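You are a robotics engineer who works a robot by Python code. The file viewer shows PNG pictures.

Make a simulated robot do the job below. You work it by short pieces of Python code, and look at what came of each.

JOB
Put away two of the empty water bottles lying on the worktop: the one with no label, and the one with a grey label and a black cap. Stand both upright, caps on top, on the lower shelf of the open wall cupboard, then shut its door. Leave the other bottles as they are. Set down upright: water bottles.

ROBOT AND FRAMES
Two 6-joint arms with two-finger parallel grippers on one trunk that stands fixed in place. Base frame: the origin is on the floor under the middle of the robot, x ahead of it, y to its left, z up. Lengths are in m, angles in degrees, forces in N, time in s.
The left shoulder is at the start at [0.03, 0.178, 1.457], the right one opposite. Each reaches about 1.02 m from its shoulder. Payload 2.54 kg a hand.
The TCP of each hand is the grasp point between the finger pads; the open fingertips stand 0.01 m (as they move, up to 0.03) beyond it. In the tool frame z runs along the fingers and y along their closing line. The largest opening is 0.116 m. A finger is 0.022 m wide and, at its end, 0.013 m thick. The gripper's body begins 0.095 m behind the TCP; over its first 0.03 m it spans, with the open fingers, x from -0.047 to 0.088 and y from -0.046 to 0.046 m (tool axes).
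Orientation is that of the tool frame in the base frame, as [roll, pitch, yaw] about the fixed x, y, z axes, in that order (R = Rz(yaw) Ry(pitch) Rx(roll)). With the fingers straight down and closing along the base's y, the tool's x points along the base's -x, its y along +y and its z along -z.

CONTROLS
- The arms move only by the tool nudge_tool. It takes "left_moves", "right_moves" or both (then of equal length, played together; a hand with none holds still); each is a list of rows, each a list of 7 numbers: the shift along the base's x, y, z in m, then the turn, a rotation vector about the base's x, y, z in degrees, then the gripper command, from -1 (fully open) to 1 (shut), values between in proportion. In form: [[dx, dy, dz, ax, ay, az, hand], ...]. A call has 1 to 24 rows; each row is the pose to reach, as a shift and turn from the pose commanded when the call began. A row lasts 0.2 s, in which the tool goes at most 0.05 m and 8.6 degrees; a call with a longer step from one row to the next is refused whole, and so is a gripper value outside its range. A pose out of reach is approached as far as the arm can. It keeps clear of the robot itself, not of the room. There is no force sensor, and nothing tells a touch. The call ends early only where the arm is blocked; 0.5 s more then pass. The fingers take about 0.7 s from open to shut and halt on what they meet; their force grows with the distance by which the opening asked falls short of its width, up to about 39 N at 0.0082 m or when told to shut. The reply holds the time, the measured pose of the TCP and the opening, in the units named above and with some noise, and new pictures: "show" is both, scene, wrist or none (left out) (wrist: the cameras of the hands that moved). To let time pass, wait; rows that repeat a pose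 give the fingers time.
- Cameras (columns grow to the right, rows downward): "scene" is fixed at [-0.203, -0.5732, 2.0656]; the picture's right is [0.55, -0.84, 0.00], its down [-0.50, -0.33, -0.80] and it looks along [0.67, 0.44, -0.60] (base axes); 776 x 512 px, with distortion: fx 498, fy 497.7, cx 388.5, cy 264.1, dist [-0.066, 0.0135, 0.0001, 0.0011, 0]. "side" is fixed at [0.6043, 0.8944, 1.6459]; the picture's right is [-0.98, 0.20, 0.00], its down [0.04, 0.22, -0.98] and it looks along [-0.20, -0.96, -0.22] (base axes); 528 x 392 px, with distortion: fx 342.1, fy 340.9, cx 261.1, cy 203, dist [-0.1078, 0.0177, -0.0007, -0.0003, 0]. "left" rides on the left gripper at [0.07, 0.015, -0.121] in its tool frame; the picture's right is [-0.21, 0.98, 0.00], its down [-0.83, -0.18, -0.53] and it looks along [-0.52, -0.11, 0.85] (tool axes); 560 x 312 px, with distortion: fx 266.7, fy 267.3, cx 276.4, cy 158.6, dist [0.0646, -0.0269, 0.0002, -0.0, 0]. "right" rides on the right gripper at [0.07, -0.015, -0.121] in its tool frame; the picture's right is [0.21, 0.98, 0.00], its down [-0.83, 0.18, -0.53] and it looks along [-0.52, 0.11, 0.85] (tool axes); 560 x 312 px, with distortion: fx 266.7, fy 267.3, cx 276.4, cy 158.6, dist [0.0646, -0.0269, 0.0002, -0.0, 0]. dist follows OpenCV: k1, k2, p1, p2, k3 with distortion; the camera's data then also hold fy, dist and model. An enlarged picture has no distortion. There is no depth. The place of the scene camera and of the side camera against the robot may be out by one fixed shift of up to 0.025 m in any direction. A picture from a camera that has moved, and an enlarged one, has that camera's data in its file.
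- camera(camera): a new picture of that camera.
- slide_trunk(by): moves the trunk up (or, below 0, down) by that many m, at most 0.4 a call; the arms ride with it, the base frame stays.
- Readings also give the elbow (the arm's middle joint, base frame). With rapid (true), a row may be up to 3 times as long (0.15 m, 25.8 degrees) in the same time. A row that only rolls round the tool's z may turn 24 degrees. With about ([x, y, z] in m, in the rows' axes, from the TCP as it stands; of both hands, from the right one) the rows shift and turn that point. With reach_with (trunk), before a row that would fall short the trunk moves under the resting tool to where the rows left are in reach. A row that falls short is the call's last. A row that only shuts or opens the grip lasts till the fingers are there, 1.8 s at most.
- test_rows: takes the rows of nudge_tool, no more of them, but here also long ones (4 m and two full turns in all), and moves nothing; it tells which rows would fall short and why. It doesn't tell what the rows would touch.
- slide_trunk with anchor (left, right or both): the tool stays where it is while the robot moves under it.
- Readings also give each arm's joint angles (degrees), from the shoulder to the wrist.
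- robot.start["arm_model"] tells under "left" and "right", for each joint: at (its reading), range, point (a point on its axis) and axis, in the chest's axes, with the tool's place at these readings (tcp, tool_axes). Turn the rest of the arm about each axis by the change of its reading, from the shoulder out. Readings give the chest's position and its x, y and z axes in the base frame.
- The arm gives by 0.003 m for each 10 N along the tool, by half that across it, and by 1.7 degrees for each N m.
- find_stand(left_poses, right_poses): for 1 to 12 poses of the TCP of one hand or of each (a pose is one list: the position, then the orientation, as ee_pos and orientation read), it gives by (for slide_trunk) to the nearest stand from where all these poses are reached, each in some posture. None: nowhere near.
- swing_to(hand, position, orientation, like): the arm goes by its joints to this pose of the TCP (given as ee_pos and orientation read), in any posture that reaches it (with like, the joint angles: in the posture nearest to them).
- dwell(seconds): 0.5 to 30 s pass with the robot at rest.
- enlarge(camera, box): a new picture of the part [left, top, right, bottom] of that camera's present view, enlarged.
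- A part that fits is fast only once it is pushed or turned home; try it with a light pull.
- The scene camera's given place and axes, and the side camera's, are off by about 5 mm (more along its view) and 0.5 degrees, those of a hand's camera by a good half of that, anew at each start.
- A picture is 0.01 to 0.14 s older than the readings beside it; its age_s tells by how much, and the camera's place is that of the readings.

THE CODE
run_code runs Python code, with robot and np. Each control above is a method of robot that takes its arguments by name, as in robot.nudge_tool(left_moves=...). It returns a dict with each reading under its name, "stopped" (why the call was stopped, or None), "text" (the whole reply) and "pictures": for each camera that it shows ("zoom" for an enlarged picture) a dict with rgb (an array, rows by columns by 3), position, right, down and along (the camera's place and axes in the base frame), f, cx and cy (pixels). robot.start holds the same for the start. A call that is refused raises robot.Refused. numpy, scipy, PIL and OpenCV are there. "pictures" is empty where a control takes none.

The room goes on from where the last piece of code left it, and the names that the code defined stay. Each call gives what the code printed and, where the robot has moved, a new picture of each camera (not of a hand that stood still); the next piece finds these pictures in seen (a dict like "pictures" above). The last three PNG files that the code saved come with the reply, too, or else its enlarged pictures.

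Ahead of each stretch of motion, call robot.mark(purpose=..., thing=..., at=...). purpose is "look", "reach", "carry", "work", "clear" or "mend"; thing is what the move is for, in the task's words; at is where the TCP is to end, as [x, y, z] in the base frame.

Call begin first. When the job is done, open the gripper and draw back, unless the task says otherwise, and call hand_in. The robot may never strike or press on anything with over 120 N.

Request:
begin()

```text
The code runs in /workdir/runs/start0.
clock: 0.0
left_ee_pos: [0.3639, 0.0179, 1.8293]
left_orientation: [180.0, 0.0, -180.0]
left_grip_width: 0.116
left_joint angles: [-25.7, 16.9, 0.0, 30.4, 0.0, 90.0, 25.7]
left_elbow: [0.1225, 0.133, 1.7942]
right_ee_pos: [0.2721, -0.2427, 1.8081]
right_orientation: [-180.0, -0.1, 180.0]
right_grip_width: 0.1162
right_joint angles: [15.0, -10.1, 0.0, 40.0, 0.0, 90.0, -15.0]
right_elbow: [-0.0302, -0.1623, 1.8039]
trunk travel left (down, up): [-0.505, 0.035]
chest position: [0.0024, -0.0011, 1.4548]
chest axes: [[1.0, -0.0002, -0.0016], [0.0002, 1.0, 0.0005], [0.0016, -0.0005, 1.0]]
at 0 s; pictures: scene, right, left, side
```

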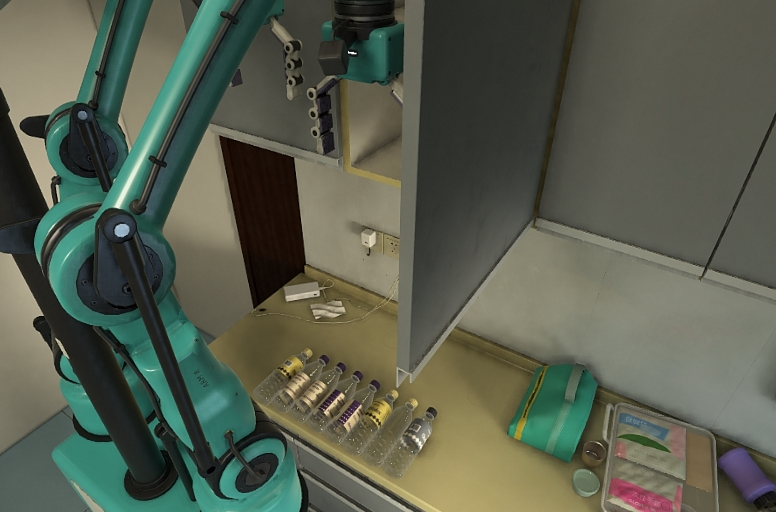

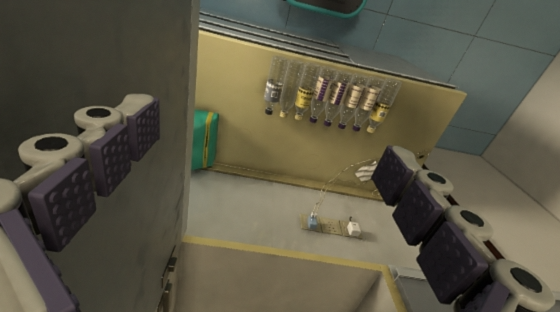

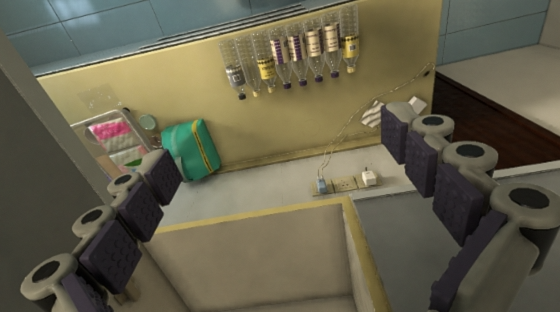

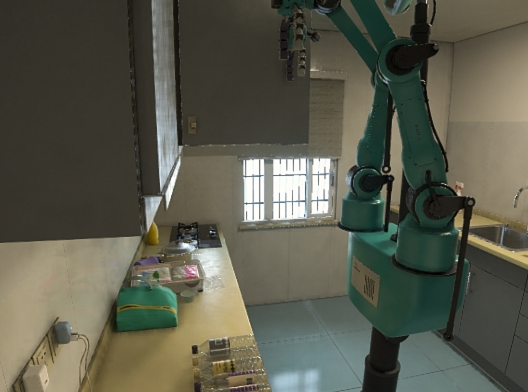

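```python
import json
s=robot.start
print(s.keys())
for k,v in s.items():
    if k not in('pictures',): print(k, v)
for k,p in s['pictures'].items():
    print(k,{a:(b if a!='rgb' else b.shape) for a,b in p.items()})
z1=robot.enlarge(camera='scene',box=[240,330,460,490])
z2=robot.enlarge(camera='left',box=[205,0,375,110])
z3=robot.enlarge(camera='right',box=[250,45,410,145])
```

```text
dict_keys(['stopped', 'text', 'clock', 'left_ee_pos', 'left_orientation', 'left_grip_width', 'left_joint angles', 'left_elbow', 'right_ee_pos', 'right_orientation', 'right_grip_width', 'right_joint angles', 'right_elbow', 'trunk travel left (down, up)', 'chest position', 'chest axes', 'pictures', 'arm_model'])
stopped None
text clock: 0.0
left_ee_pos: [0.3639, 0.0179, 1.8293]
left_orientation: [180.0, 0.0, -180.0]
left_grip_width: 0.116
left_joint angles: [-25.7, 16.9, 0.0, 30.4, 0.0, 90.0, 25.7]
left_elbow: [0.1225, 0.133, 1.7942]
right_ee_pos: [0.2721, -0.2427, 1.8081]
right_orientation: [-180.0, -0.1, 180.0]
right_grip_width: 0.1162
right_joint angles: [15.0, -10.1, 0.0, 40.0, 0.0, 90.0, -15.0]
right_elbow: [-0.0302, -0.1623, 1.8039]
trunk travel left (down, up): [-0.505, 0.035]
chest position: [0.0024, -0.0011, 1.4548]
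chest axes: [[1.0, -0.0002, -0.0016], [0.0002, 1.0, 0.0005], [0.0016, -0.0005, 1.0]]
clock 0.0
left_ee_pos [0.3639, 0.0179, 1.8293]
left_orientation [180.0, 0.0, -180.0]
left_grip_width 0.116
left_joint angles [-25.7, 16.9, 0.0, 30.4, 0.0, 90.0, 25.7]
left_elbow [0.1225, 0.133, 1.7942]
right_ee_pos [0.2721, -0.2427, 1.8081]
right_orientation [-180.0, -0.1, 180.0]
right_grip_width 0.1162
right_joint angles [15.0, -10.1, 0.0, 40.0, 0.0, 90.0, -15.0]
right_elbow [-0.0302, -0.1623, 1.8039]
trunk travel left (down, up) [-0.505, 0.035]
chest position [0.0024, -0.0011, 1.4548]
chest axes [[1.0, -0.0002, -0.0016], [0.0002, 1.0, 0.0005], [0.0016, -0.0005, 1.0]]
arm_model {'left': {'at': [-25.7, 16.89, 0.0, 30.42, -0.01, 89.97, 25.69], 'range': [[-129.0, 129.0], [-52.0, 84.0], [0.0, 0.0], [28.0, 167.0], [-164.0, 164.0], [-115.0, 115.0], [-172.0, 172.0]], 'point': [[0.028, 0.1788, -0.1625], [0.0277, 0.1789, 0.0013], [0.0553, 0.1656, 0.1028], [0.1197, 0.1346, 0.3398], [0.2682, 0.0631, 0.6215], [0.3583, 0.0197, 0.6217], [0.3585, 0.0197, 0.5567]], 'axis': [[-0.0016, 0.0005, 1.0], [0.0, 0.0, 0.0], [0.0, 0.0, 0.0], [0.0, 0.0, 0.0], [-0.9011, 0.4336, -0.0016], [0.4336, 0.9011, 0.0004], [-0.0022, 0.0006, 1.0]], 'slides': [False, False, False, False, False, False, False], 'tcp': [0.3589, 0.0195, 0.3767], 'tool_axes': [[-1.0, 0.0002, -0.0022], [0.0002, 1.0, -0.0006], [0.0022, -0.0006, -1.0]]}, 'right': {'at': [15.03, -10.08, 0.0, 39.99, 0.0, 89.96, -15.02], 'range': [[-129.0, 129.0], [-52.0, 84.0], [0.0, 0.0], [28.0, 167.0], [-164.0, 164.0], [-115.0, 115.0], [-172.0, 172.0]], 'point': [[0.028, -0.1774, -0.1623], [0.0277, -0.1773, 0.0015], [0.0096, -0.1725, 0.1059], [-0.0326, -0.1611, 0.3495], [0.1696, -0.2154, 0.5999], [0.2661, -0.2413, 0.6001], [0.2663, -0.2413, 0.5351]], 'axis': [[0.0016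, -0.0005, -1.0], [0.0, 0.0, 0.0], [0.0, 0.0, 0.0], [0.0, 0.0, 0.0], [0.9658, -0.2593, 0.0017], [0.2593, 0.9658, -0.0001], [0.0022, -0.0007, -1.0]], 'slides': [False, False, False, False, False, False, False], 'tcp': [0.2667, -0.2414, 0.3551], 'tool_axes': [[-1.0, 0.0002, -0.0022], [0.0002, 1.0, -0.0007], [0.0022, -0.0007, -1.0]]}}
scene {'position': array([-0.203 , -0.5732,  2.0656]), 'right': array([ 0.546 , -0.8378,  0.    ]), 'down': array([-0.4987, -0.325 , -0.8035]), 'along': array([ 0.6732,  0.4387, -0.5953]), 'f': 498.0, 'cx': 388.5, 'cy': 264.1, 'fy': 497.7, 'dist': array([-0.066 ,  0.0135,  0.0001,  0.0011,  0.    ]), 'model': 'radial', 'age_s': 0.14, 'rgb': (512, 776, 3)}
right {'position': array([ 0.2008, -0.2589,  1.9308]), 'right': array([-2.141e-01,  9.768e-01, -4.000e-04]), 'down': array([0.8258, 0.1813, 0.5339]), 'along': array([ 0.5216,  0.1139, -0.8455]), 'f': 266.7, 'cx': 276.4, 'cy': 158.6, 'fy': 267.3, 'dist': array([ 0.0646, -0.0269,  0.0002, -0.    ,  0.    ]), 'model': 'radial', 'age_s': 0.105, 'rgb': (312, 560, 3)}
left {'position': array([0.2957, 0.0337, 1.95  ]), 'right': array([0.2162, 0.9763, 0.    ]), 'down': array([ 0.826 , -0.1829,  0.5332]), 'along': array([ 0.5206, -0.1152, -0.846 ]), 'f': 266.7, 'cx': 276.4, 'cy': 158.6, 'fy': 267.3, 'dist': array([ 0.0646, -0.0269,  0.0002, -0.    ,  0.    ]), 'model': 'radial', 'age_s': 0.105, 'rgb': (312, 560, 3)}
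side {'position': array([0.6043, 0.8944, 1.6459]), 'right': array([-0.9798,  0.1999,  0.    ]), 'down': array([ 0.0441,  0.2162, -0.9753]), 'along': array([-0.195 , -0.9557, -0.2207]), 'f': 342.1, 'cx': 261.1, 'cy': 203.0, 'fy': 340.9, 'dist': array([-0.1078,  0.0177, -0.0007, -0.0003,  0.    ]), 'model': 'radial', 'age_s': 0.117, 'rgb': (392, 528, 3)}
at 0 s; pictures: 002_zoom.png, 003_zoom.png, 004_zoom.png
```

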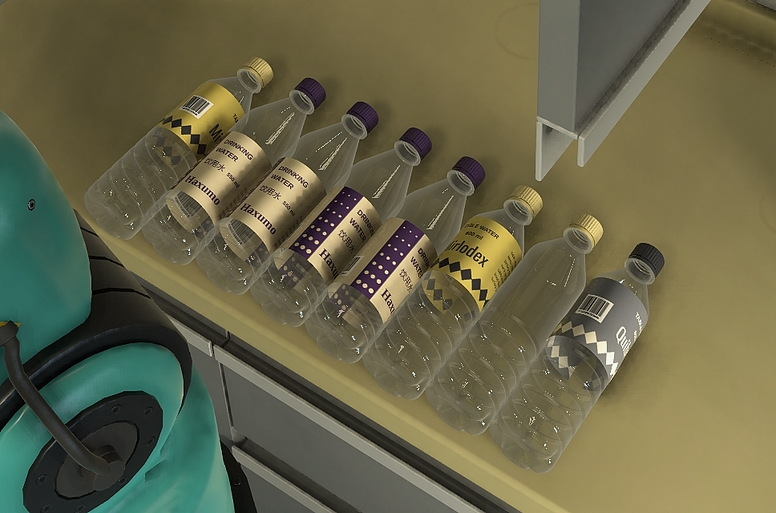

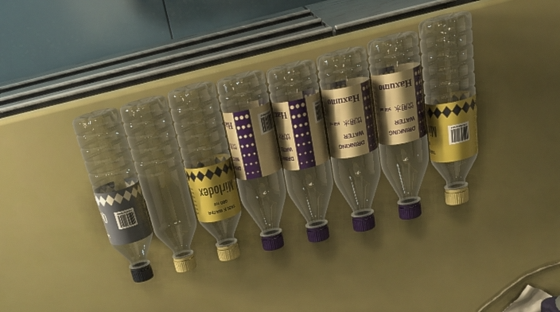

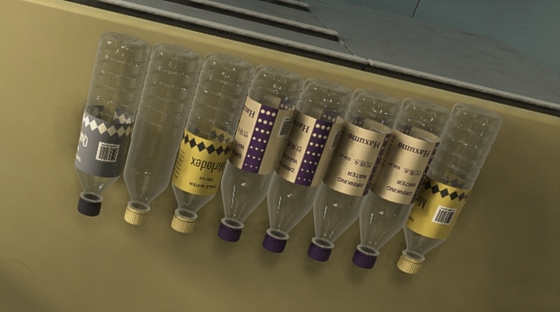

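```python
import cv2
from PIL import Image
from scipy.spatial.transform import Rotation as Rot
def undist(p,u,v):
    fx=p['f']; fy=p.get('fy',fx)
    K=np.array([[fx,0,p['cx']],[0,fy,p['cy']],[0,0,1.]])
    d=np.array(p.get('dist',np.zeros(5)),float) if p.get('dist',None) is not None else np.zeros(5)
    q=cv2.undistortPoints(np.array([[[u,v]]],float),K,d)[0,0]
    return q
def ray(p,u,v):
    q=undist(p,u,v)
    d=np.array(p['right'])*q[0]+np.array(p['down'])*q[1]+np.array(p['along'])
    return np.array(p['position'],float),d/np.linalg.norm(d)
def tri(*obs):
    A=np.zeros((3,3));b=np.zeros(3);rs=[]
    for p,u,v in obs:
        o,d=ray(p,u,v);M=np.eye(3)-np.outer(d,d);A+=M;b+=M@o;rs.append((o,M))
    x=np.linalg.solve(A,b)
    return x.round(4),[round(float(np.linalg.norm(M@(x-o))),4) for o,M in rs]
def onplane(p,u,v,ax,val):
    o,d=ray(p,u,v);t=(val-o[ax])/d[ax];return (o+t*d).round(4)
def proj(p,X):
    X=np.atleast_2d(np.array(X,float))-np.array(p['position'])
    c=np.stack([X@np.array(p['right']),X@np.array(p['down']),X@np.array(p['along'])],1)
    fx=p['f']; fy=p.get('fy',fx)
    K=np.array([[fx,0,p['cx']],[0,fy,p['cy']],[0,0,1.]])
    d=np.array(p.get('dist',np.zeros(5)),float) if p.get('dist',None) is not None else np.zeros(5)
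    return cv2.projectPoints(c,np.zeros(3),np.zeros(3),K,d)[0][:,0,:]
Z={}
Z['s_b']=z1['pictures']['zoom'];Z['l_b']=z2['pictures']['zoom'];Z['r_b']=z3['pictures']['zoom']
for k in Z: print(k,{a:(b if a!='rgb' else b.shape) for a,b in Z[k].items()})
Z['side_c']=robot.enlarge(camera='side',box=[100,0,340,240])['pictures']['zoom']
Z['s_c']=robot.enlarge(camera='scene',box=[270,0,570,260])['pictures']['zoom']
Z['side_b']=robot.enlarge(camera='side',box=[170,310,290,392])['pictures']['zoom']
```

```text
s_b {'position': array([-0.203 , -0.5732,  2.0656]), 'right': array([ 0.546 , -0.8378,  0.    ]), 'down': array([-0.4987, -0.325 , -0.8035]), 'along': array([ 0.6732,  0.4387, -0.5953]), 'f': 1553.3, 'cx': 511.6, 'cy': -206.1, 'age_s': 0.14, 'rgb': (513, 776, 3)}
l_b {'position': array([0.2957, 0.0337, 1.95  ]), 'right': array([0.2162, 0.9763, 0.    ]), 'down': array([ 0.826 , -0.1829,  0.5332]), 'along': array([ 0.5206, -0.1152, -0.846 ]), 'f': 775.0, 'cx': 241.2, 'cy': 451.3, 'age_s': 0.105, 'rgb': (312, 560, 3)}
r_b {'position': array([ 0.2008, -0.2589,  1.9308]), 'right': array([-2.141e-01,  9.768e-01, -4.000e-04]), 'down': array([0.8258, 0.1813, 0.5339]), 'along': array([ 0.5216,  0.1139, -0.8455]), 'f': 841.9, 'cx': 113.6, 'cy': 354.0, 'age_s': 0.105, 'rgb': (312, 560, 3)}
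at 0 s; pictures: 005_zoom.png, 006_zoom.png, 007_zoom.png
```

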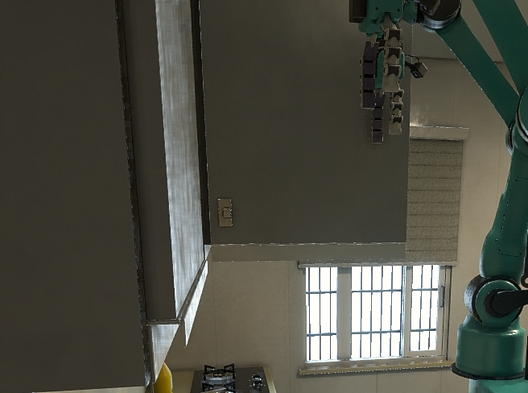

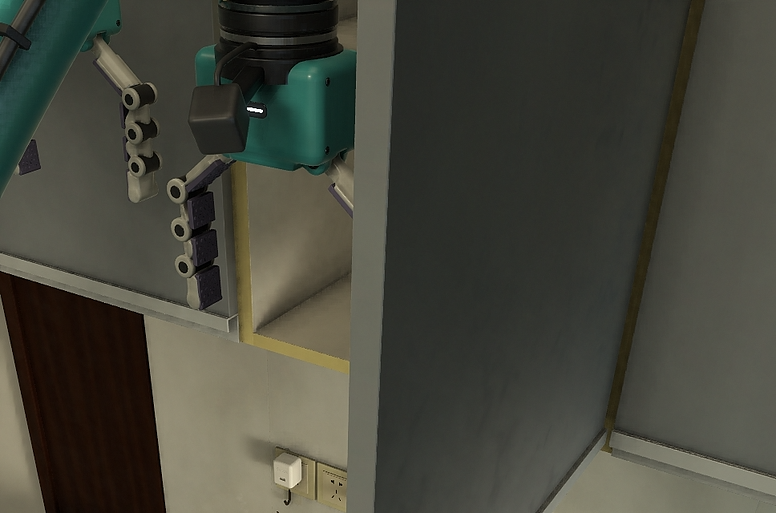

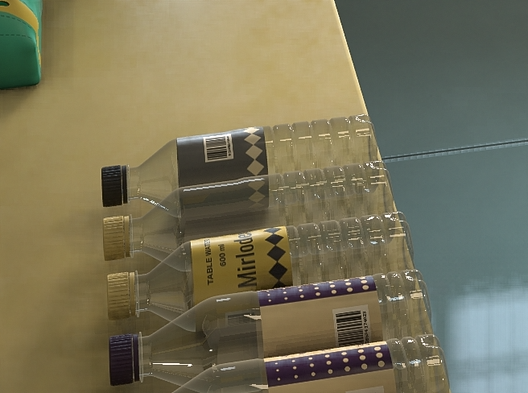

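```python
S=robot.start['pictures']
print('black cap',tri((Z['s_b'],646,260),(Z['l_b'],141,272),(Z['r_b'],90,205),(Z['side_b'],115,186)))
print('black cap',tri((Z['l_b'],141,272),(Z['r_b'],90,205)))
print('black cap',tri((Z['s_b'],646,260),(Z['side_b'],115,186)))
print('nolabel cap',tri((Z['s_b'],587,230),(Z['l_b'],184,263),(Z['r_b'],136,215),(Z['side_b'],117,238)))
print('nolabel cap',tri((Z['l_b'],184,263),(Z['r_b'],136,215)))
print('3 cap',tri((Z['s_b'],526,201),(Z['l_b'],228,251),(Z['r_b'],183,223),(Z['side_b'],121,296)))
print('8 cap',tri((Z['s_b'],258,72),(Z['l_b'],457,196),(Z['r_b'],410,263)))
Z['l_c']=robot.enlarge(camera='left',box=[100,150,420,312])['pictures']['zoom']
Z['r_c']=robot.enlarge(camera='right',box=[140,170,440,312])['pictures']['zoom']
Z['s_d']=robot.enlarge(camera='scene',box=[370,190,590,400])['pictures']['zoom']
```

```text
black cap (array([ 0.6294, -0.1907,  0.8604]), [0.0101, 0.0051, 0.0083, 0.0024])
black cap (array([ 0.6429, -0.1952,  0.838 ]), [0.0013, 0.0013])
black cap (array([ 0.6236, -0.1869,  0.8609]), [0.0039, 0.0039])
nolabel cap (array([ 0.6295, -0.1267,  0.8599]), [0.0103, 0.0057, 0.0088, 0.0034])
nolabel cap (array([ 0.6438, -0.1297,  0.8374]), [0.0015, 0.0015])
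3 cap (array([ 0.6266, -0.0608,  0.8603]), [0.0109, 0.0051, 0.0094, 0.0028])
8 cap (array([0.6251, 0.273 , 0.8439]), [0.0135, 0.0066, 0.007])
at 0 s; pictures: 008_zoom.png, 009_zoom.png, 010_zoom.png
```

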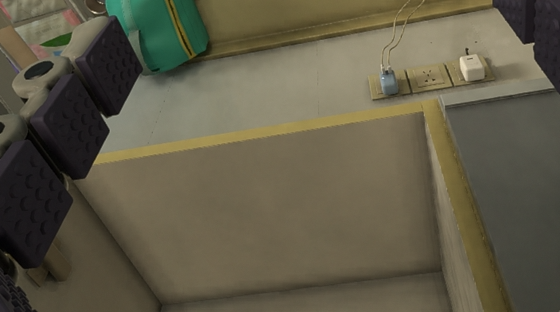

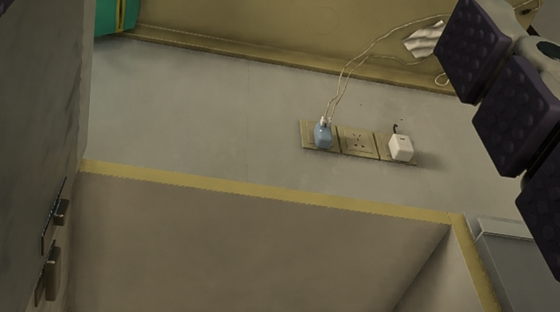

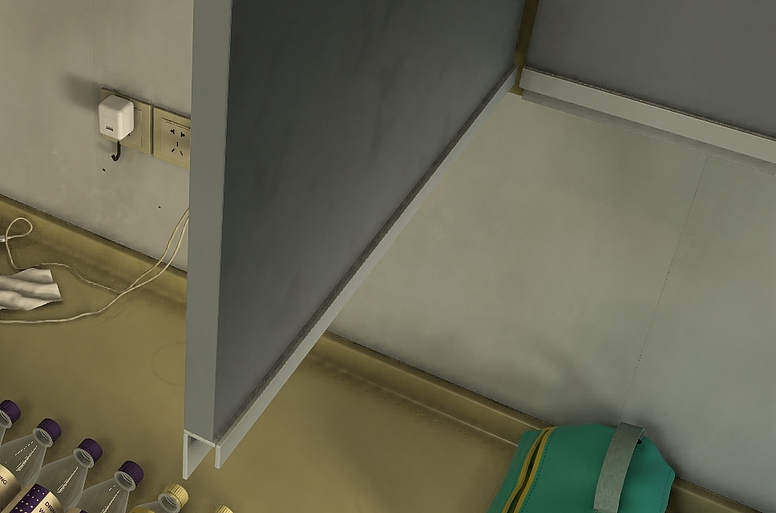

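```python
Z['s_e']=robot.enlarge(camera='scene',box=[300,0,440,100])['pictures']['zoom']
Z['side_e']=robot.enlarge(camera='side',box=[110,0,250,110])['pictures']['zoom']
Z['side_f']=robot.enlarge(camera='side',box=[120,110,330,240])['pictures']['zoom']
```

```text
at 0 s; pictures: 011_zoom.png, 012_zoom.png, 013_zoom.png
```

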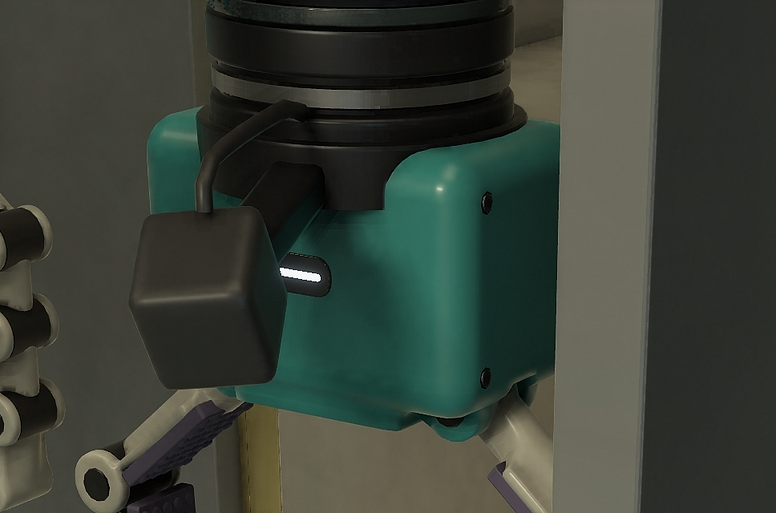

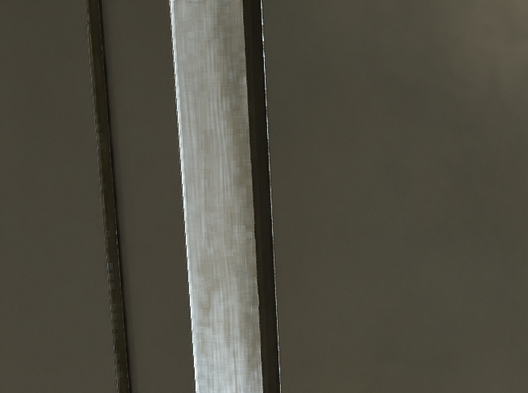

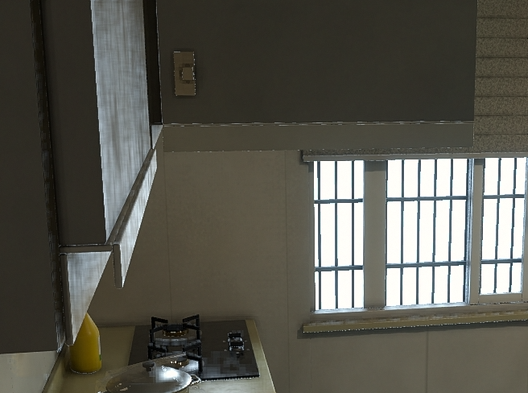

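```python
from scipy.optimize import least_squares
cam_of=lambda k:{'s':'scene','l':'left','r':'right','side':'side'}[k.split('_')[0]]
for k in ('scene','left','right','side'): Z[{'scene':'s_0','left':'l_0','right':'r_0','side':'side_0'}[k]]=S[k]
sb=[(646,260),(587,230),(526,201),(468,171),(415,142),(361,116),(309,91),(258,72)]
lb=[(141,272),(184,263),(228,251),(272,240),(318,232),(363,221),(410,209),(457,196)]
rb=[(90,205),(136,215),(183,223),(230,232),(275,241),(320,251),(365,258),(410,263)]
db=[(115,186),(117,238),(121,296),(124,360)]
F={}
for i in range(8):
    F['cap%d'%i]=[('s_b',)+sb[i],('l_b',)+lb[i],('r_b',)+rb[i]]+([('side_b',)+db[i]] if i<4 else [])
F['inL']=[('l_c',424,112),('r_c',451,224),('s_c',253,333)]
F['outL']=[('l_c',438,98),('r_c',462,213),('s_c',241,342)]
F['plug']=[('l_c',472,68),('r_c',401,147),('s_d',116,117),('side_0',35,379)]
F['blue']=[('l_c',389,82),('r_c',323,136),('side_0',63,332)]
F['doorfree_low_in']=[('s_d',184,479),('side_f',473,149)]
F['doorfree_up_in']=[('s_d',184,430),('side_f',474,121)]
names=list(F)
def adj(p,dt,dr):
    R=Rot.from_rotvec(dr).as_matrix();q=dict(p)
    q['position']=np.array(p['position'])+dt
    for a in('right','down','along'): q[a]=R@np.array(p[a])
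    return q
cams=['scene','side','left','right']
def unpack(x):
    sh=x[:3];C={}
    for i,c in enumerate(cams):
        C[c]=(x[3+6*i:6+6*i]+(sh if i<2 else 0),x[6+6*i:9+6*i])
    return sh,C,x[27:].reshape(-1,3)
def res(x):
    sh,C,P=unpack(x);r=list(sh/0.014)
    for i,c in enumerate(cams):
        r+=list(x[3+6*i:6+6*i]/(0.004 if i<2 else 0.002));r+=list(x[6+6*i:9+6*i]/np.radians(0.35 if i<2 else 0.25))
    for n,X in zip(names,P):
        for k,u,v in F[n]:
            q=adj(Z[k],*C[cam_of(k)]);r+=list((proj(q,X)[0]-[u,v])/1.5)
    return np.array(r)
x0=np.concatenate([np.zeros(27)]+[tri(*[(Z[k],u,v) for k,u,v in F[n]])[0] for n in names])
sol=least_squares(res,x0,loss='soft_l1');sh,C,P=unpack(sol.x)
print(sh.round(4));
for c in cams: print(c,C[c][0].round(4),np.degrees(C[c][1]).round(2))
for n,X in zip(names,P): print(n,X.round(4),[ (k,(proj(adj(Z[k],*C[cam_of(k)]),X)[0]-[u,v]).round(1).tolist()) for k,u,v in F[n]])
A=lambda k:adj(Z[k],*C[cam_of(k)])
```

```text
[ 0.0052 -0.0036 -0.0018]
scene [ 0.0053 -0.0034 -0.0001] [ 0.03 -0.18 -0.49]
side [ 0.0056 -0.0041 -0.0036] [ 0.08 -0.01  0.24]
left [-0.0002 -0.0002  0.0011] [-0.09 -0.01  0.02]
right [ 0.0001  0.0002 -0.001 ] [0.14 0.04 0.07]
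cap0 [ 0.6368 -0.1934  0.8555] [('s_b', [-0.1, 0.0]), ('l_b', [-0.1, 0.1]), ('r_b', [-0.2, 0.5]), ('side_b', [0.4, 0.2])]
cap1 [ 0.6365 -0.1292  0.8555] [('s_b', [-0.6, -0.1]), ('l_b', [-0.6, -0.4]), ('r_b', [-0.2, -0.3]), ('side_b', [-0.6, -0.1])]
cap2 [ 0.6336 -0.0629  0.8565] [('s_b', [-0.2, 0.1]), ('l_b', [-0.5, 0.3]), ('r_b', [0.3, -0.2]), ('side_b', [-0.2, -0.0])]
cap3 [0.6319 0.0033 0.8587] [('s_b', [0.0, 0.5]), ('l_b', [0.6, 0.8]), ('r_b', [0.2, -0.1]), ('side_b', [0.1, -0.2])]
cap4 [0.6324 0.0678 0.861 ] [('s_b', [-0.3, 0.3]), ('l_b', [-0.4, -0.2]), ('r_b', [0.1, 1.1])]
cap5 [0.6303 0.1327 0.863 ] [('s_b', [0.6, -0.2]), ('l_b', [0.3, -0.2]), ('r_b', [0.2, -0.5])]
cap6 [0.6274 0.1979 0.864 ] [('s_b', [0.4, 0.0]), ('l_b', [-0.0, -0.2]), ('r_b', [0.4, 0.1])]
cap7 [0.6245 0.2649 0.857 ] [('s_b', [0.3, -0.2]), ('l_b', [0.4, -1.2]), ('r_b', [-0.5, 0.3])]
inL [0.6669 0.0819 1.5551] [('l_c', [0.1, -0.0]), ('r_c', [-0.2, -0.4]), ('s_c', [0.1, -0.5])]
outL [0.6654 0.101  1.5383] [('l_c', [0.1, 0.2]), ('r_c', [-0.5, -0.3]), ('s_c', [-0.5, -0.3])]
plug [0.963  0.2447 1.1315] [('l_c', [0.2, 0.5]), ('r_c', [0.2, 0.1]), ('s_d', [0.4, -0.1]), ('side_0', [1.0, 0.6])]
blue [0.9649 0.0652 1.131 ] [('l_c', [-0.4, 1.3]), ('r_c', [0.7, -0.8]), ('side_0', [0.1, 0.2])]
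doorfree_low_in [ 0.1805 -0.3485  1.5329] [('s_d', [-0.1, 0.1]), ('side_f', [-0.3, -0.2])]
doorfree_up_in [ 0.1792 -0.3489  1.5748] [('s_d', [0.1, -0.1]), ('side_f', [0.3, 0.2])]
at 0 s; pictures: none, as the robot has not moved
```

```python
print('inR l',onplane(A('l_c'),90,165,2,1.555),'r',onplane(A('r_c'),80,172,2,1.555))
print('back L',onplane(A('l_c'),443,272,2,1.555),'back R',onplane(A('l_c'),160,305,2,1.555))
print('upper shelf at left wall',onplane(A('s_e'),515,48,1,0.082),onplane(A('s_e'),561,35,1,0.082))
print('lower shelf at left wall',onplane(A('s_c'),253,333,1,0.082),onplane(A('s_c'),350,272,1,0.082))
print('door free outer top of lip',onplane(A('s_d'),216,443,2,1.5748),'lip low',onplane(A('s_d'),217,468,0,0.18))
print('door hinge end outer',onplane(A('s_d'),514,66,2,1.5748), 'neigh door',onplane(A('s_d'),523,68,2,1.5748))
print('door hinge end inner side cam',onplane(A('side_f'),163,124,2,1.5748),onplane(A('side_f'),163,124,1,-0.35))
print('neigh door front',onplane(A('s_c'),229,318,2,1.5748),onplane(A('s_c'),0,254,2,1.5748))
print('neigh door R',onplane(A('s_0'),705,268,2,1.5748),onplane(A('s_0'),770,286,2,1.5748))
# bottle bases
for nm,a,b in(('grey',(95,113),(123,38)),('none',(146,102),(173,48)),('yel',(190,89),(226,58))):
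    print(nm,onplane(A('l_b'),*a,2,0.856),onplane(A('r_b'),*b,2,0.856))
Z['s_g']=robot.enlarge(camera='scene',box=[345,380,455,485])['pictures']['zoom']
Z['l_g']=robot.enlarge(camera='left',box=[212,28,292,104])['pictures']['zoom']
Z['r_g']=robot.enlarge(camera='right',box=[255,52,330,124])['pictures']['zoom']
```

```text
inR l [ 0.6653 -0.3149  1.555 ] r [ 0.6692 -0.3496  1.555 ]
back L [0.9783 0.0815 1.555 ] back R [ 0.974 -0.35   1.555]
upper shelf at left wall [0.8606 0.082  1.8727] [0.9012 0.082  1.8729]
lower shelf at left wall [0.6669 0.082  1.5543] [0.8953 0.082  1.5557]
door free outer top of lip [ 0.1806 -0.3681  1.5748] lip low [ 0.18   -0.3696  1.5563]
door hinge end outer [ 0.6429 -0.369   1.5748] neigh door [ 0.6438 -0.376   1.5748]
door hinge end inner side cam [ 0.642  -0.3588  1.5748] [ 0.6418 -0.35    1.5753]
neigh door front [0.6504 0.1048 1.5748] [0.6464 0.5006 1.5748]
neigh door R [ 0.6428 -0.6729  1.5748] [ 0.6477 -0.771   1.5748]
grey [ 0.4169 -0.191   0.856 ] [ 0.4149 -0.1976  0.856 ]
none [ 0.4185 -0.122   0.856 ] [ 0.4132 -0.135   0.856 ]
yel [ 0.4159 -0.0622  0.856 ] [ 0.4106 -0.0681  0.856 ]
at 0 s; pictures: 014_zoom.png, 015_zoom.png, 016_zoom.png
```

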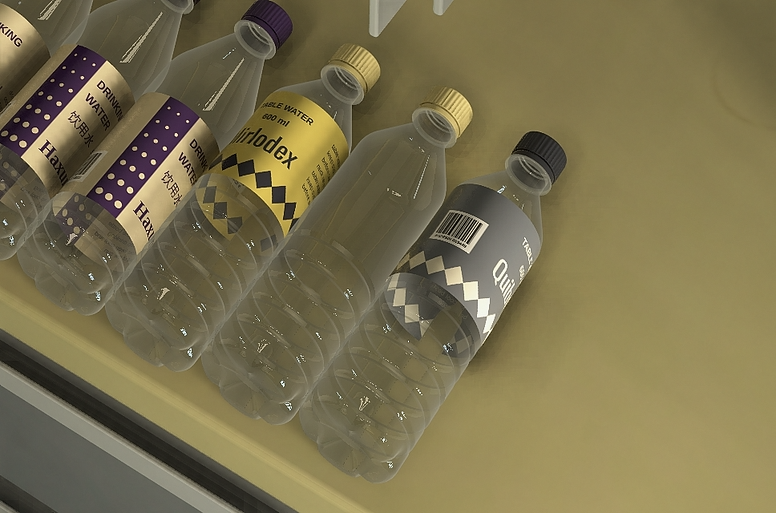

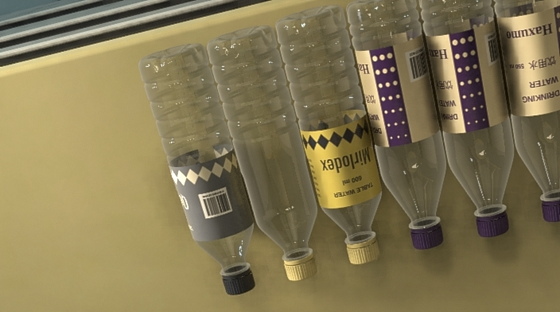

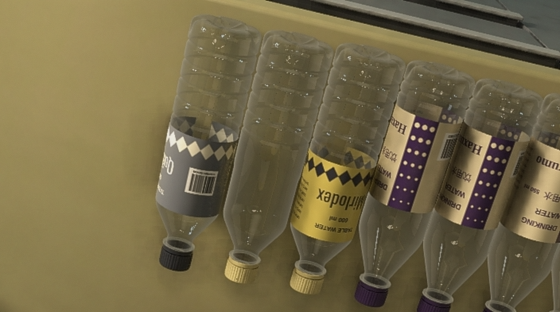

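```python
def overlay(p,bottles,scale=2,prof=None,rings=True):
    im=cv2.resize(np.ascontiguousarray(p['rgb']),None,fx=scale,fy=scale,interpolation=cv2.INTER_CUBIC)
    for top,ax in bottles:
        top=np.array(top,float);ax=np.array(ax,float);ax/=np.linalg.norm(ax)
        e1=np.cross(ax,[0.3,0.5,0.8]);e1/=np.linalg.norm(e1);e2=np.cross(ax,e1)
        for s_,r in prof:
            t=np.linspace(0,2*np.pi,48,endpoint=False)
            X=top-ax*s_+r*(np.outer(np.cos(t),e1)+np.outer(np.sin(t),e2))
            for u,v in proj(p,X):
                cv2.circle(im,(int(round((u+.5)*scale-.5)),int(round((v+.5)*scale-.5))),1,(255,0,0),-1)
    return im
prof=[(0,0.015),(0.016,0.015),(0.07,0.031),(0.22,0.031),(0.238,0.024)]
B=[([0.6448,-0.1934,0.8555],[1,0,0]),([0.6445,-0.1292,0.8555],[1,0,0])]
Z['side_g']=robot.enlarge(camera='side',box=[186,326,272,372])['pictures']['zoom']
Image.fromarray(overlay(A('s_g'),B,2,prof)[100:1020,350:1250]).save('o1.png')
a=overlay(A('l_g'),B,3,prof)[50:936,350:1100];b=overlay(A('r_g'),B,3,prof)[0:886,400:1150]
Image.fromarray(np.hstack([a,b])).save('o2.png')
Image.fromarray(overlay(A('side_g'),B,2,prof)).save('o3.png')
```

```text
at 0 s; pictures: o1.png, o2.png, o3.png
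```

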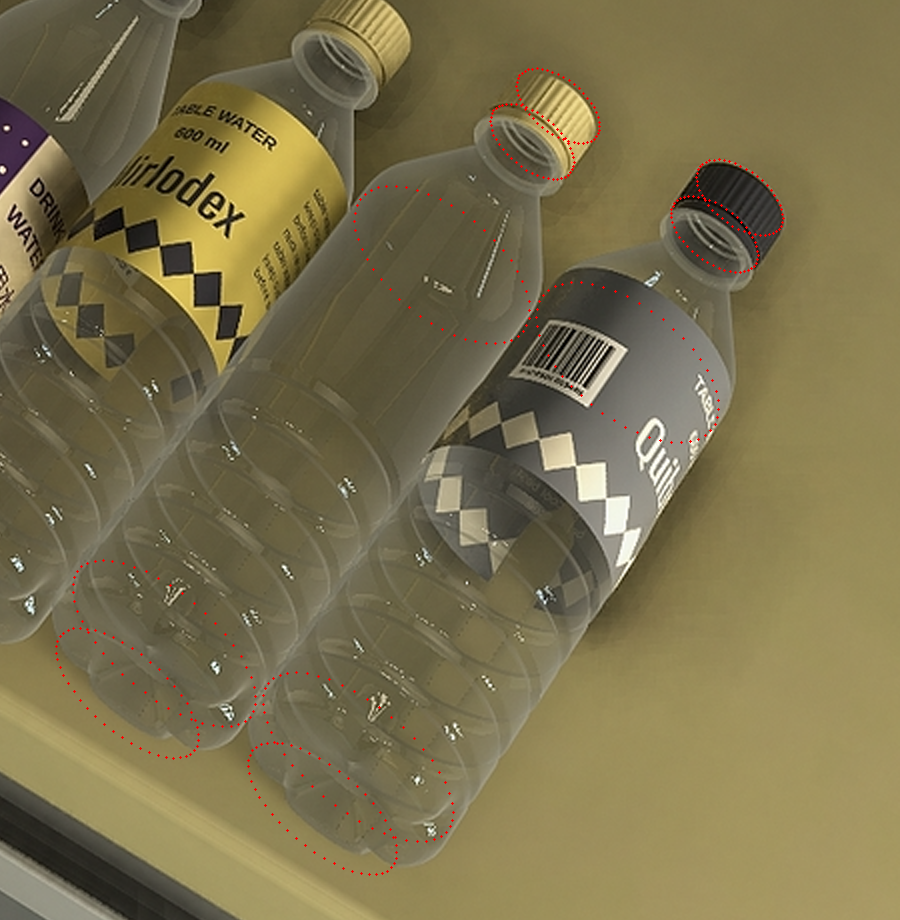

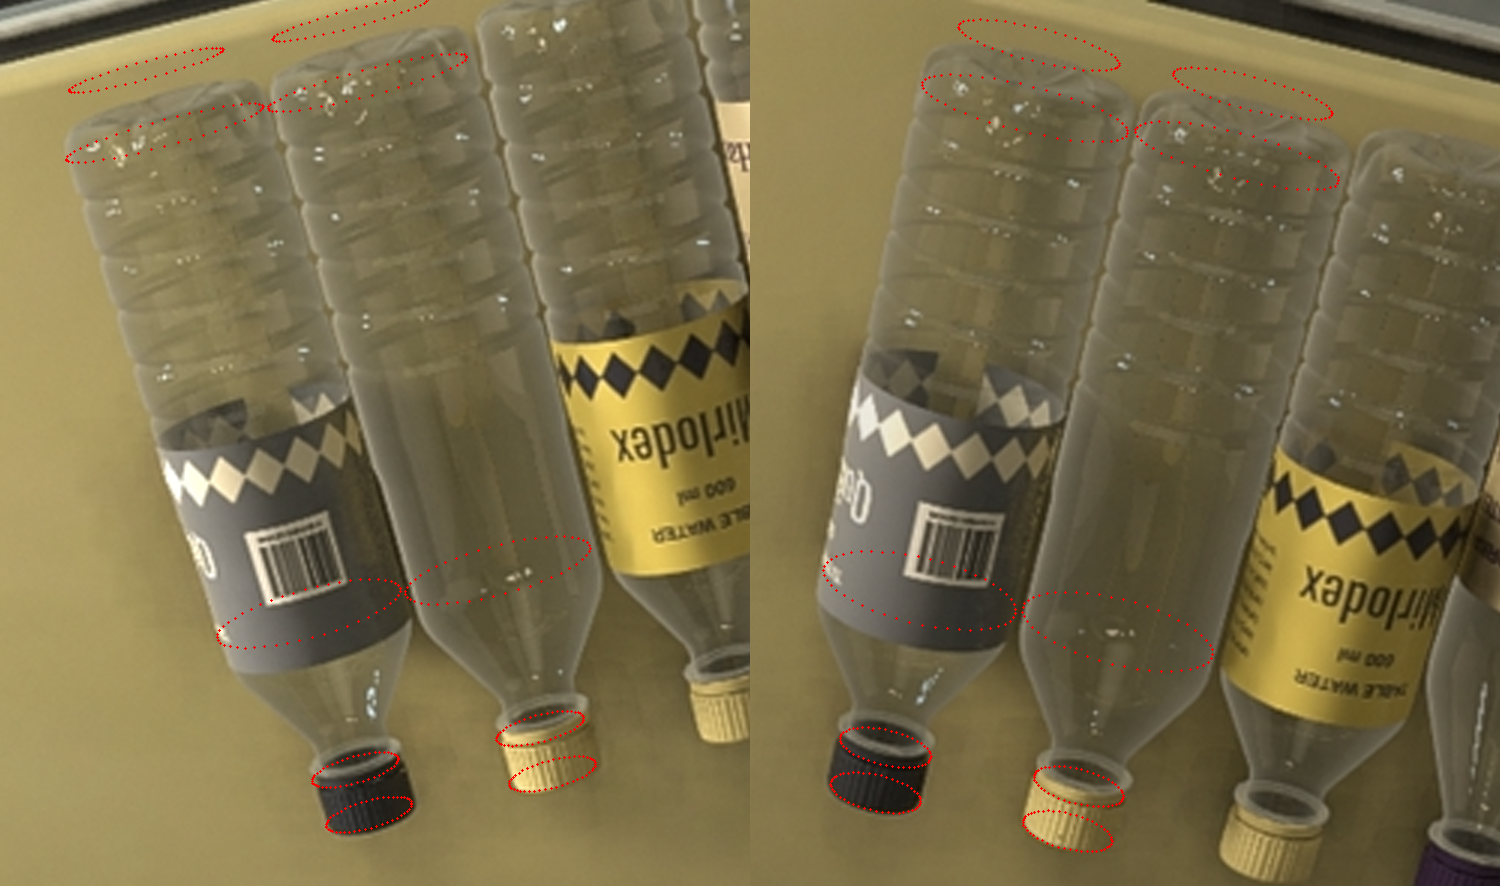

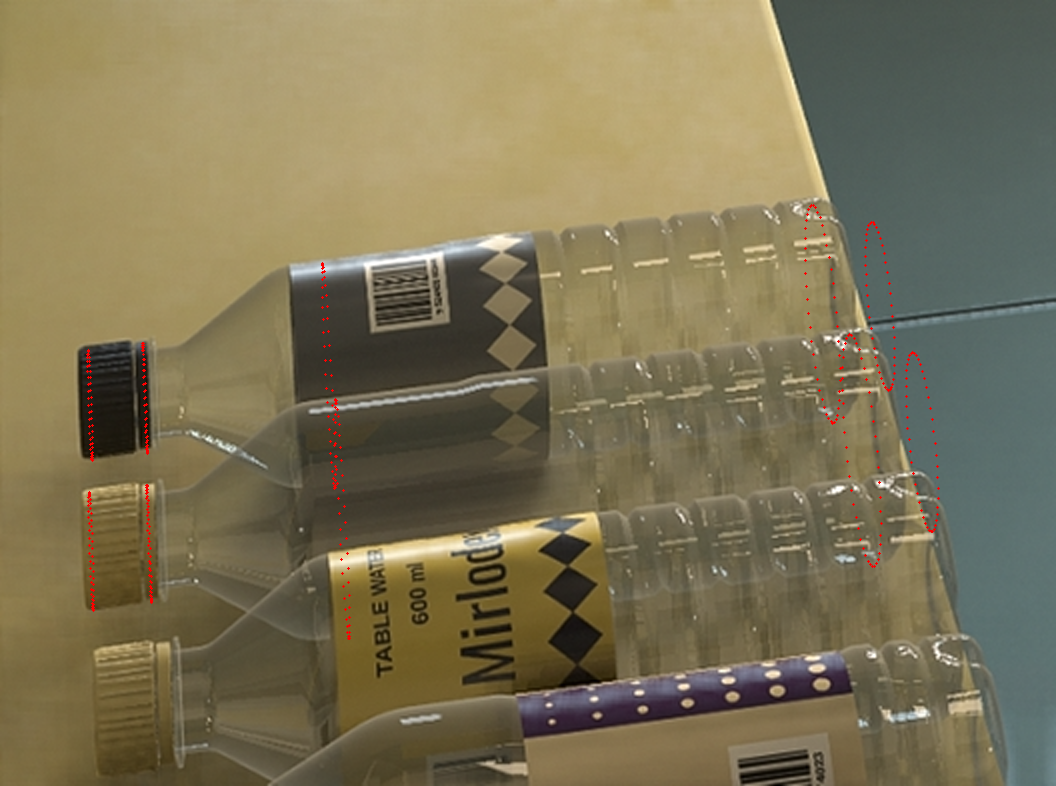

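```python
prof=[(0,0.0152),(0.018,0.0152),(0.061,0.0318),(0.222,0.032),(0.232,0.025)]
B=[([0.6466,-0.1936,0.8555],[1,0,0]),([0.6463,-0.1288,0.8555],[1,0,0])]
a=overlay(A('l_g'),B,3,prof)[50:936,350:1100];b=overlay(A('r_g'),B,3,prof)[0:886,400:1150]
Image.fromarray(np.hstack([a,b])).save('o2.png')
Image.fromarray(overlay(A('side_g'),B,2,prof)).save('o3.png')
L1,L2,L3,LT=0.3536,0.3264,0.1,0.245
BASE={'left':np.array([0.0305,0.1778]),'right':np.array([0.0305,-0.1784])}
R0=Rot.from_euler('xyz',[180,0,180],degrees=True)
def ori(pitch,yaw=0.):
    # pitch: 0 fingers down, 90 fingers ahead
    return Rot.from_euler('z',yaw,degrees=True)*Rot.from_euler('y',-pitch,degrees=True)*R0
def ik(h,p,R,zs):
    M=R.as_matrix();w=np.array(p)-LT*M[:,2];d=w[:2]-BASE[h];b=np.arctan2(d[1],d[0]);hh=np.hypot(*d)-L3;dz=w[2]-zs
    D=np.hypot(hh,dz);a=np.arctan2(hh,dz)
    if D>L1+L2: return None
    q2=a-np.arccos((L1**2+D*D-L2**2)/(2*L1*D));q4=a+np.arccos((L2**2+D*D-L1**2)/(2*L2*D))
    z=Rot.from_euler('z',-b).apply(M[:,2])
    q6=np.arccos(np.clip(z[0],-1,1));q5=np.arctan2(z[1],-z[2])
    if abs(q5)>np.pi/2: q5-=np.sign(q5)*np.pi;q6=-q6
    u=np.array([np.cos(b),np.sin(b),0]);s=np.array([*BASE[h],zs])
    e=s+L1*(np.sin(q2)*u+[0,0,np.cos(q2)])
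    return dict(q=np.degrees([b,q2,q4,q5,q6]).round(1),w=w,e=e,f=w-L3*u,s=s)
for h in('left','right'):
    print(ik(h,robot.start[h+'_ee_pos'],R0,1.457))
for h,p,R in(('right',[0.634,-0.1936,0.871],ori(20)),('left',[0.634,-0.129,0.871],ori(20)),('right',[0.745,-0.22,1.79],ori(110,-3)),('left',[0.745,-0.02,1.79],ori(110,-15.5)),('right',[0.57,-0.21,1.79],ori(110,-3))):
    print(h,p,ik(h,p,R,1.222)['q'])
pose=lambda p,R:list(map(float,p))+list(map(float,R.as_euler('xyz',degrees=True)))
print(robot.find_stand(left_poses=[pose([0.634,-0.129,0.871],ori(20)),pose([0.745,-0.02,1.79],ori(110,-15.5))],right_poses=[pose([0.634,-0.1936,0.871],ori(20)),pose([0.745,-0.22,1.79],ori(110,-3))]))
print(robot.test_rows(right_moves=[[0.2,0.03,-0.2,0,-45,0,0],[0.28,0.03,-0.1,0,-85,0,0],[0.3,0.03,0,0,-110,0,0]]))
```

```text
{'q': array([-25.6,  16.1,  31.8,   0. ,  90. ]), 'w': array([0.3639, 0.0179, 2.0743]), 'e': array([0.11886269, 0.13542089, 1.79674844]), 'f': array([0.27373377, 0.06114409, 2.0743    ]), 's': array([0.0305, 0.1778, 1.457 ])}
{'q': array([-14.9, -10.1,  40.6,   0. ,  90. ]), 'w': array([ 0.2721, -0.2427,  2.0531]), 'e': array([-0.0295946 , -0.16240628,  1.80508878]), 'f': array([ 0.1754639 , -0.21698104,  2.0531    ]), 's': array([ 0.0305, -0.1784,  1.457 ])}
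right [0.634, -0.1936, 0.871] [ -1.7  58.7 158.9   0.6  70. ]
left [0.634, -0.129, 0.871] [-30.6  65.  145.9  10.5  72.9]
right [0.745, -0.22, 1.79] [ -3.5  15.1  64.1  -1.3 -20. ]
left [0.745, -0.02, 1.79] [-15.5  20.3  62.1   0.1 -20. ]
right [0.57, -0.21, 1.79] [ -3.6 -13.8  64.4  -1.7 -20. ]
{'stopped': None, 'text': 'by: -0.2', 'by': -0.2, 'pictures': {}}
{'stopped': None, 'text': 'every row is in reach', 'every row is in reach': '', 'pictures': {}}
at 0 s; pictures: scene, side, o2.png, o3.png
```

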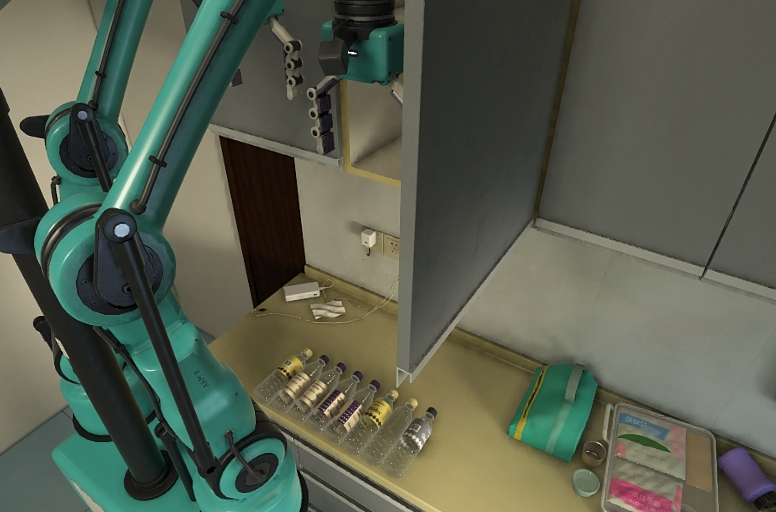

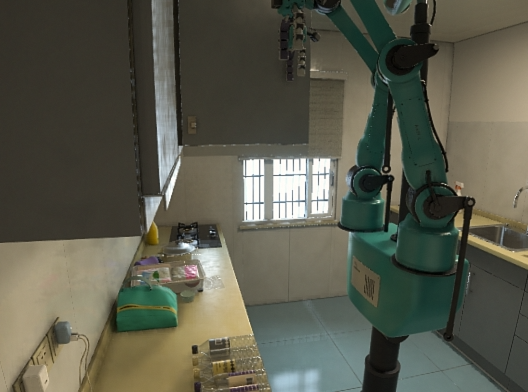

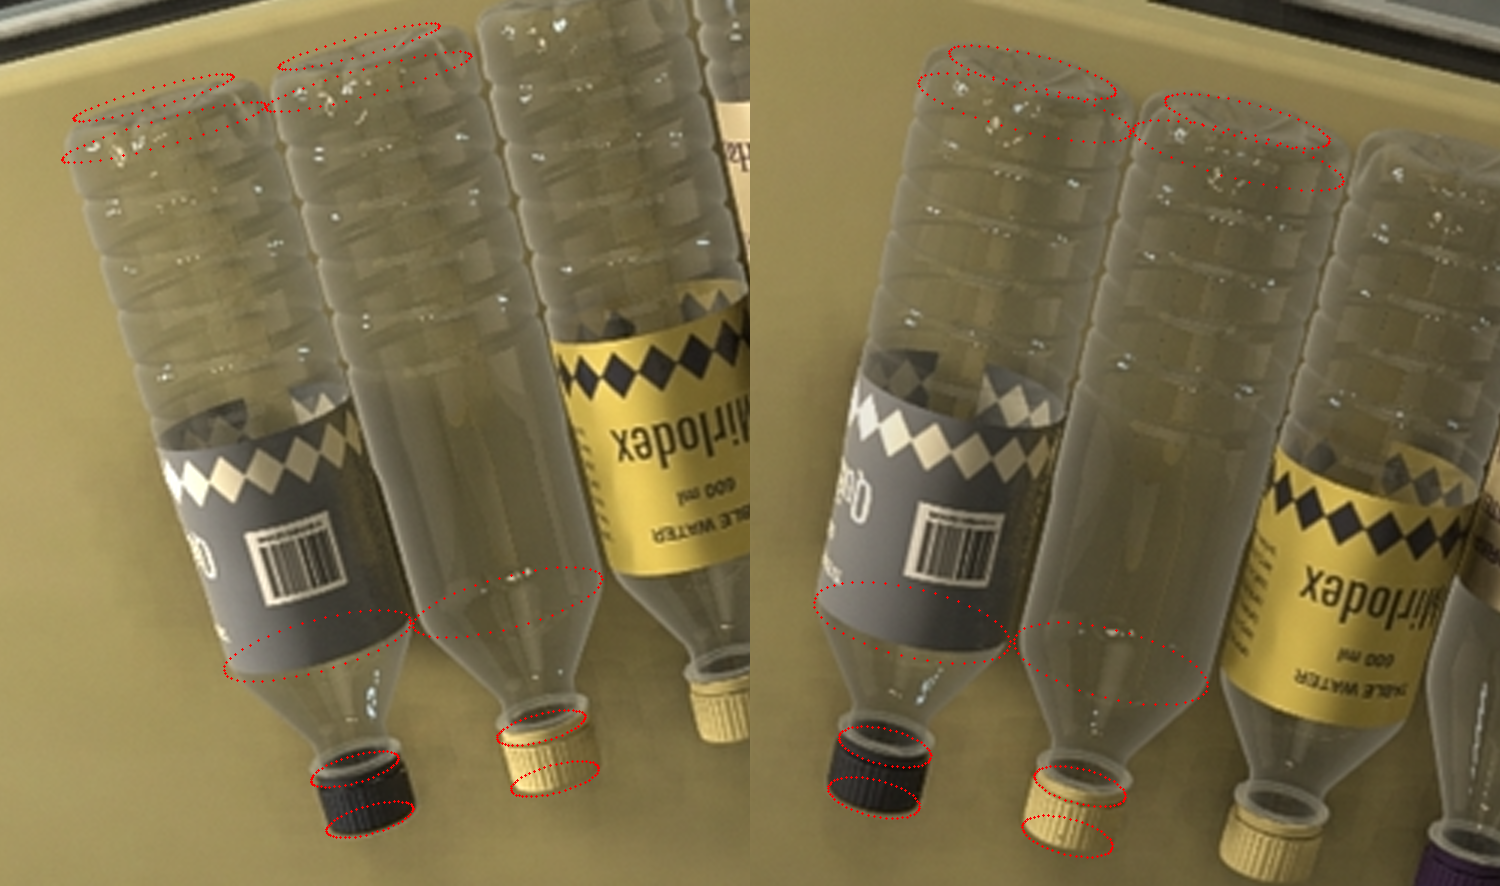

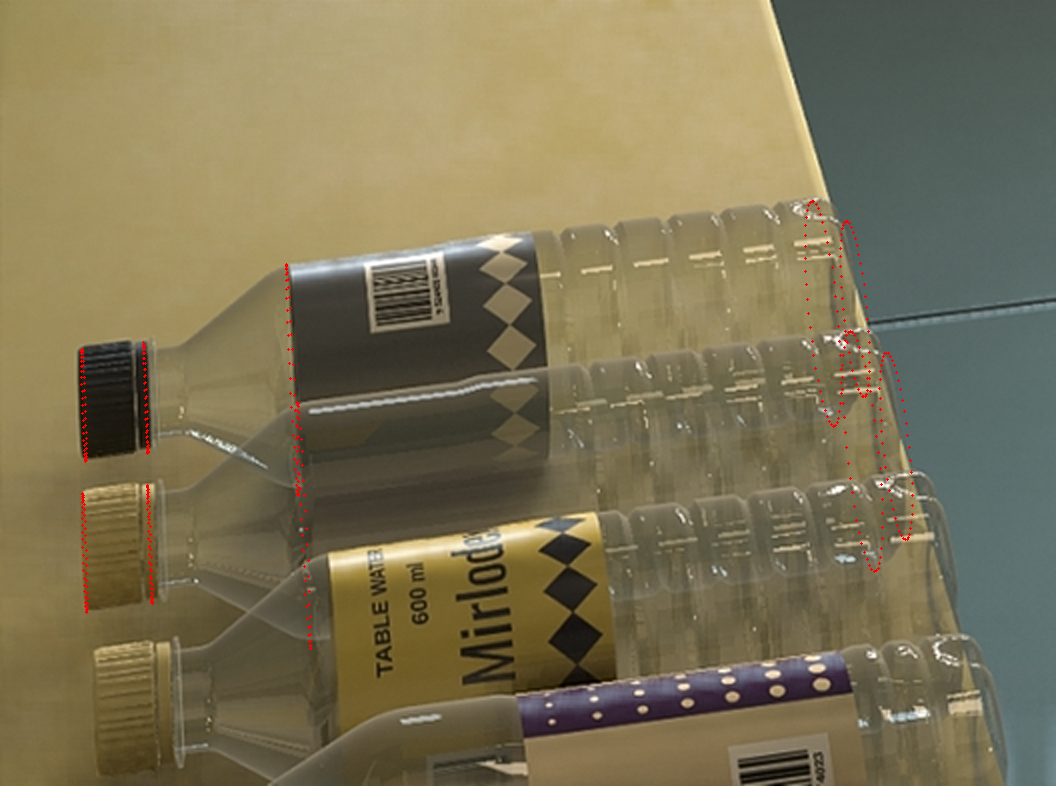

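```python
def show(r):
    print({k:r[k] for k in r if k not in('text','pictures','chest axes')})
robot.mark(purpose='reach',thing='water bottle with grey label and black cap',at=[0.634,-0.194,0.871])
r=robot.slide_trunk(by=-0.235);show(r)
```

```text
{'stopped': None, 'clock': 3.5, 'left_ee_pos': [0.3628, 0.018, 1.5953], 'left_orientation': [179.9, 0.0, -180.0], 'left_grip_width': 0.116, 'left_joint angles': [-25.7, 16.9, 0.0, 30.5, 0.0, 90.0, 25.7], 'left_elbow': [0.1236, 0.1346, 1.5607], 'right_ee_pos': [0.2708, -0.2443, 1.5757], 'right_orientation': [179.9, -0.1, 180.0], 'right_grip_width': 0.1162, 'right_joint angles': [15.1, -10.0, 0.0, 40.0, 0.0, 90.0, -15.1], 'right_elbow': [-0.0311, -0.1628, 1.5701], 'trunk travel left (down, up)': [-0.27, 0.27], 'chest position': [0.0024, -0.0005, 1.2203]}
at 4 s; pictures: scene, right, left, side
```

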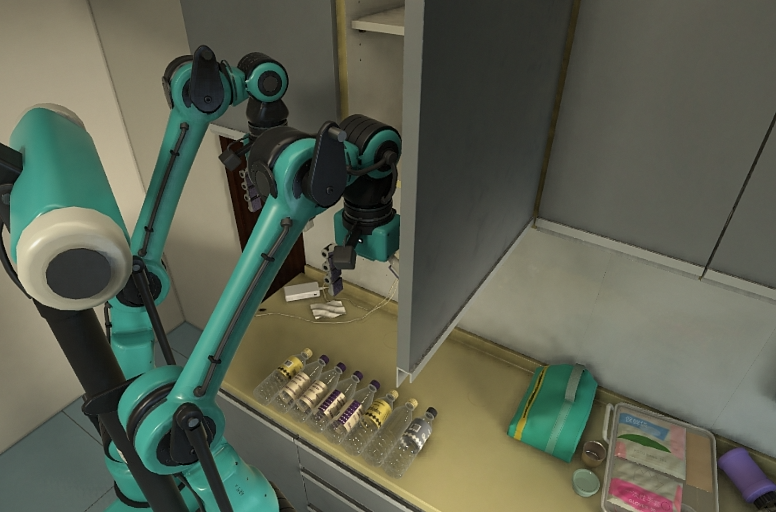

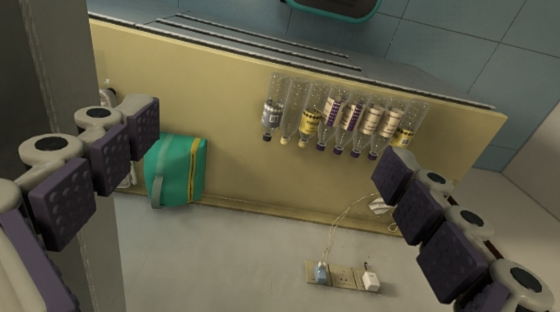

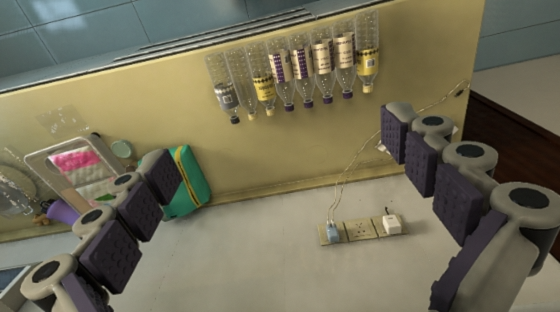

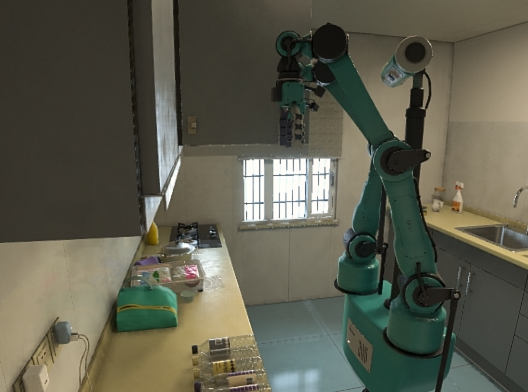

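```python
Z['s_h']=robot.enlarge(camera='scene',box=[320,0,420,66])['pictures']['zoom']
Z['l_h']=robot.enlarge(camera='left',box=[195,35,295,135])['pictures']['zoom']
Z['r_h']=robot.enlarge(camera='right',box=[245,62,335,152])['pictures']['zoom']
a=overlay(A('l_h'),B,3,prof)[:,400:1300];b=overlay(A('r_h'),B,3,prof)[:,400:1300]
Image.fromarray(np.hstack([a,b])).save('o2.png')
Image.fromarray(Z['s_h']['rgb']).save('o1.png')
```

```text
at 4 s; pictures: o2.png, o1.png
```

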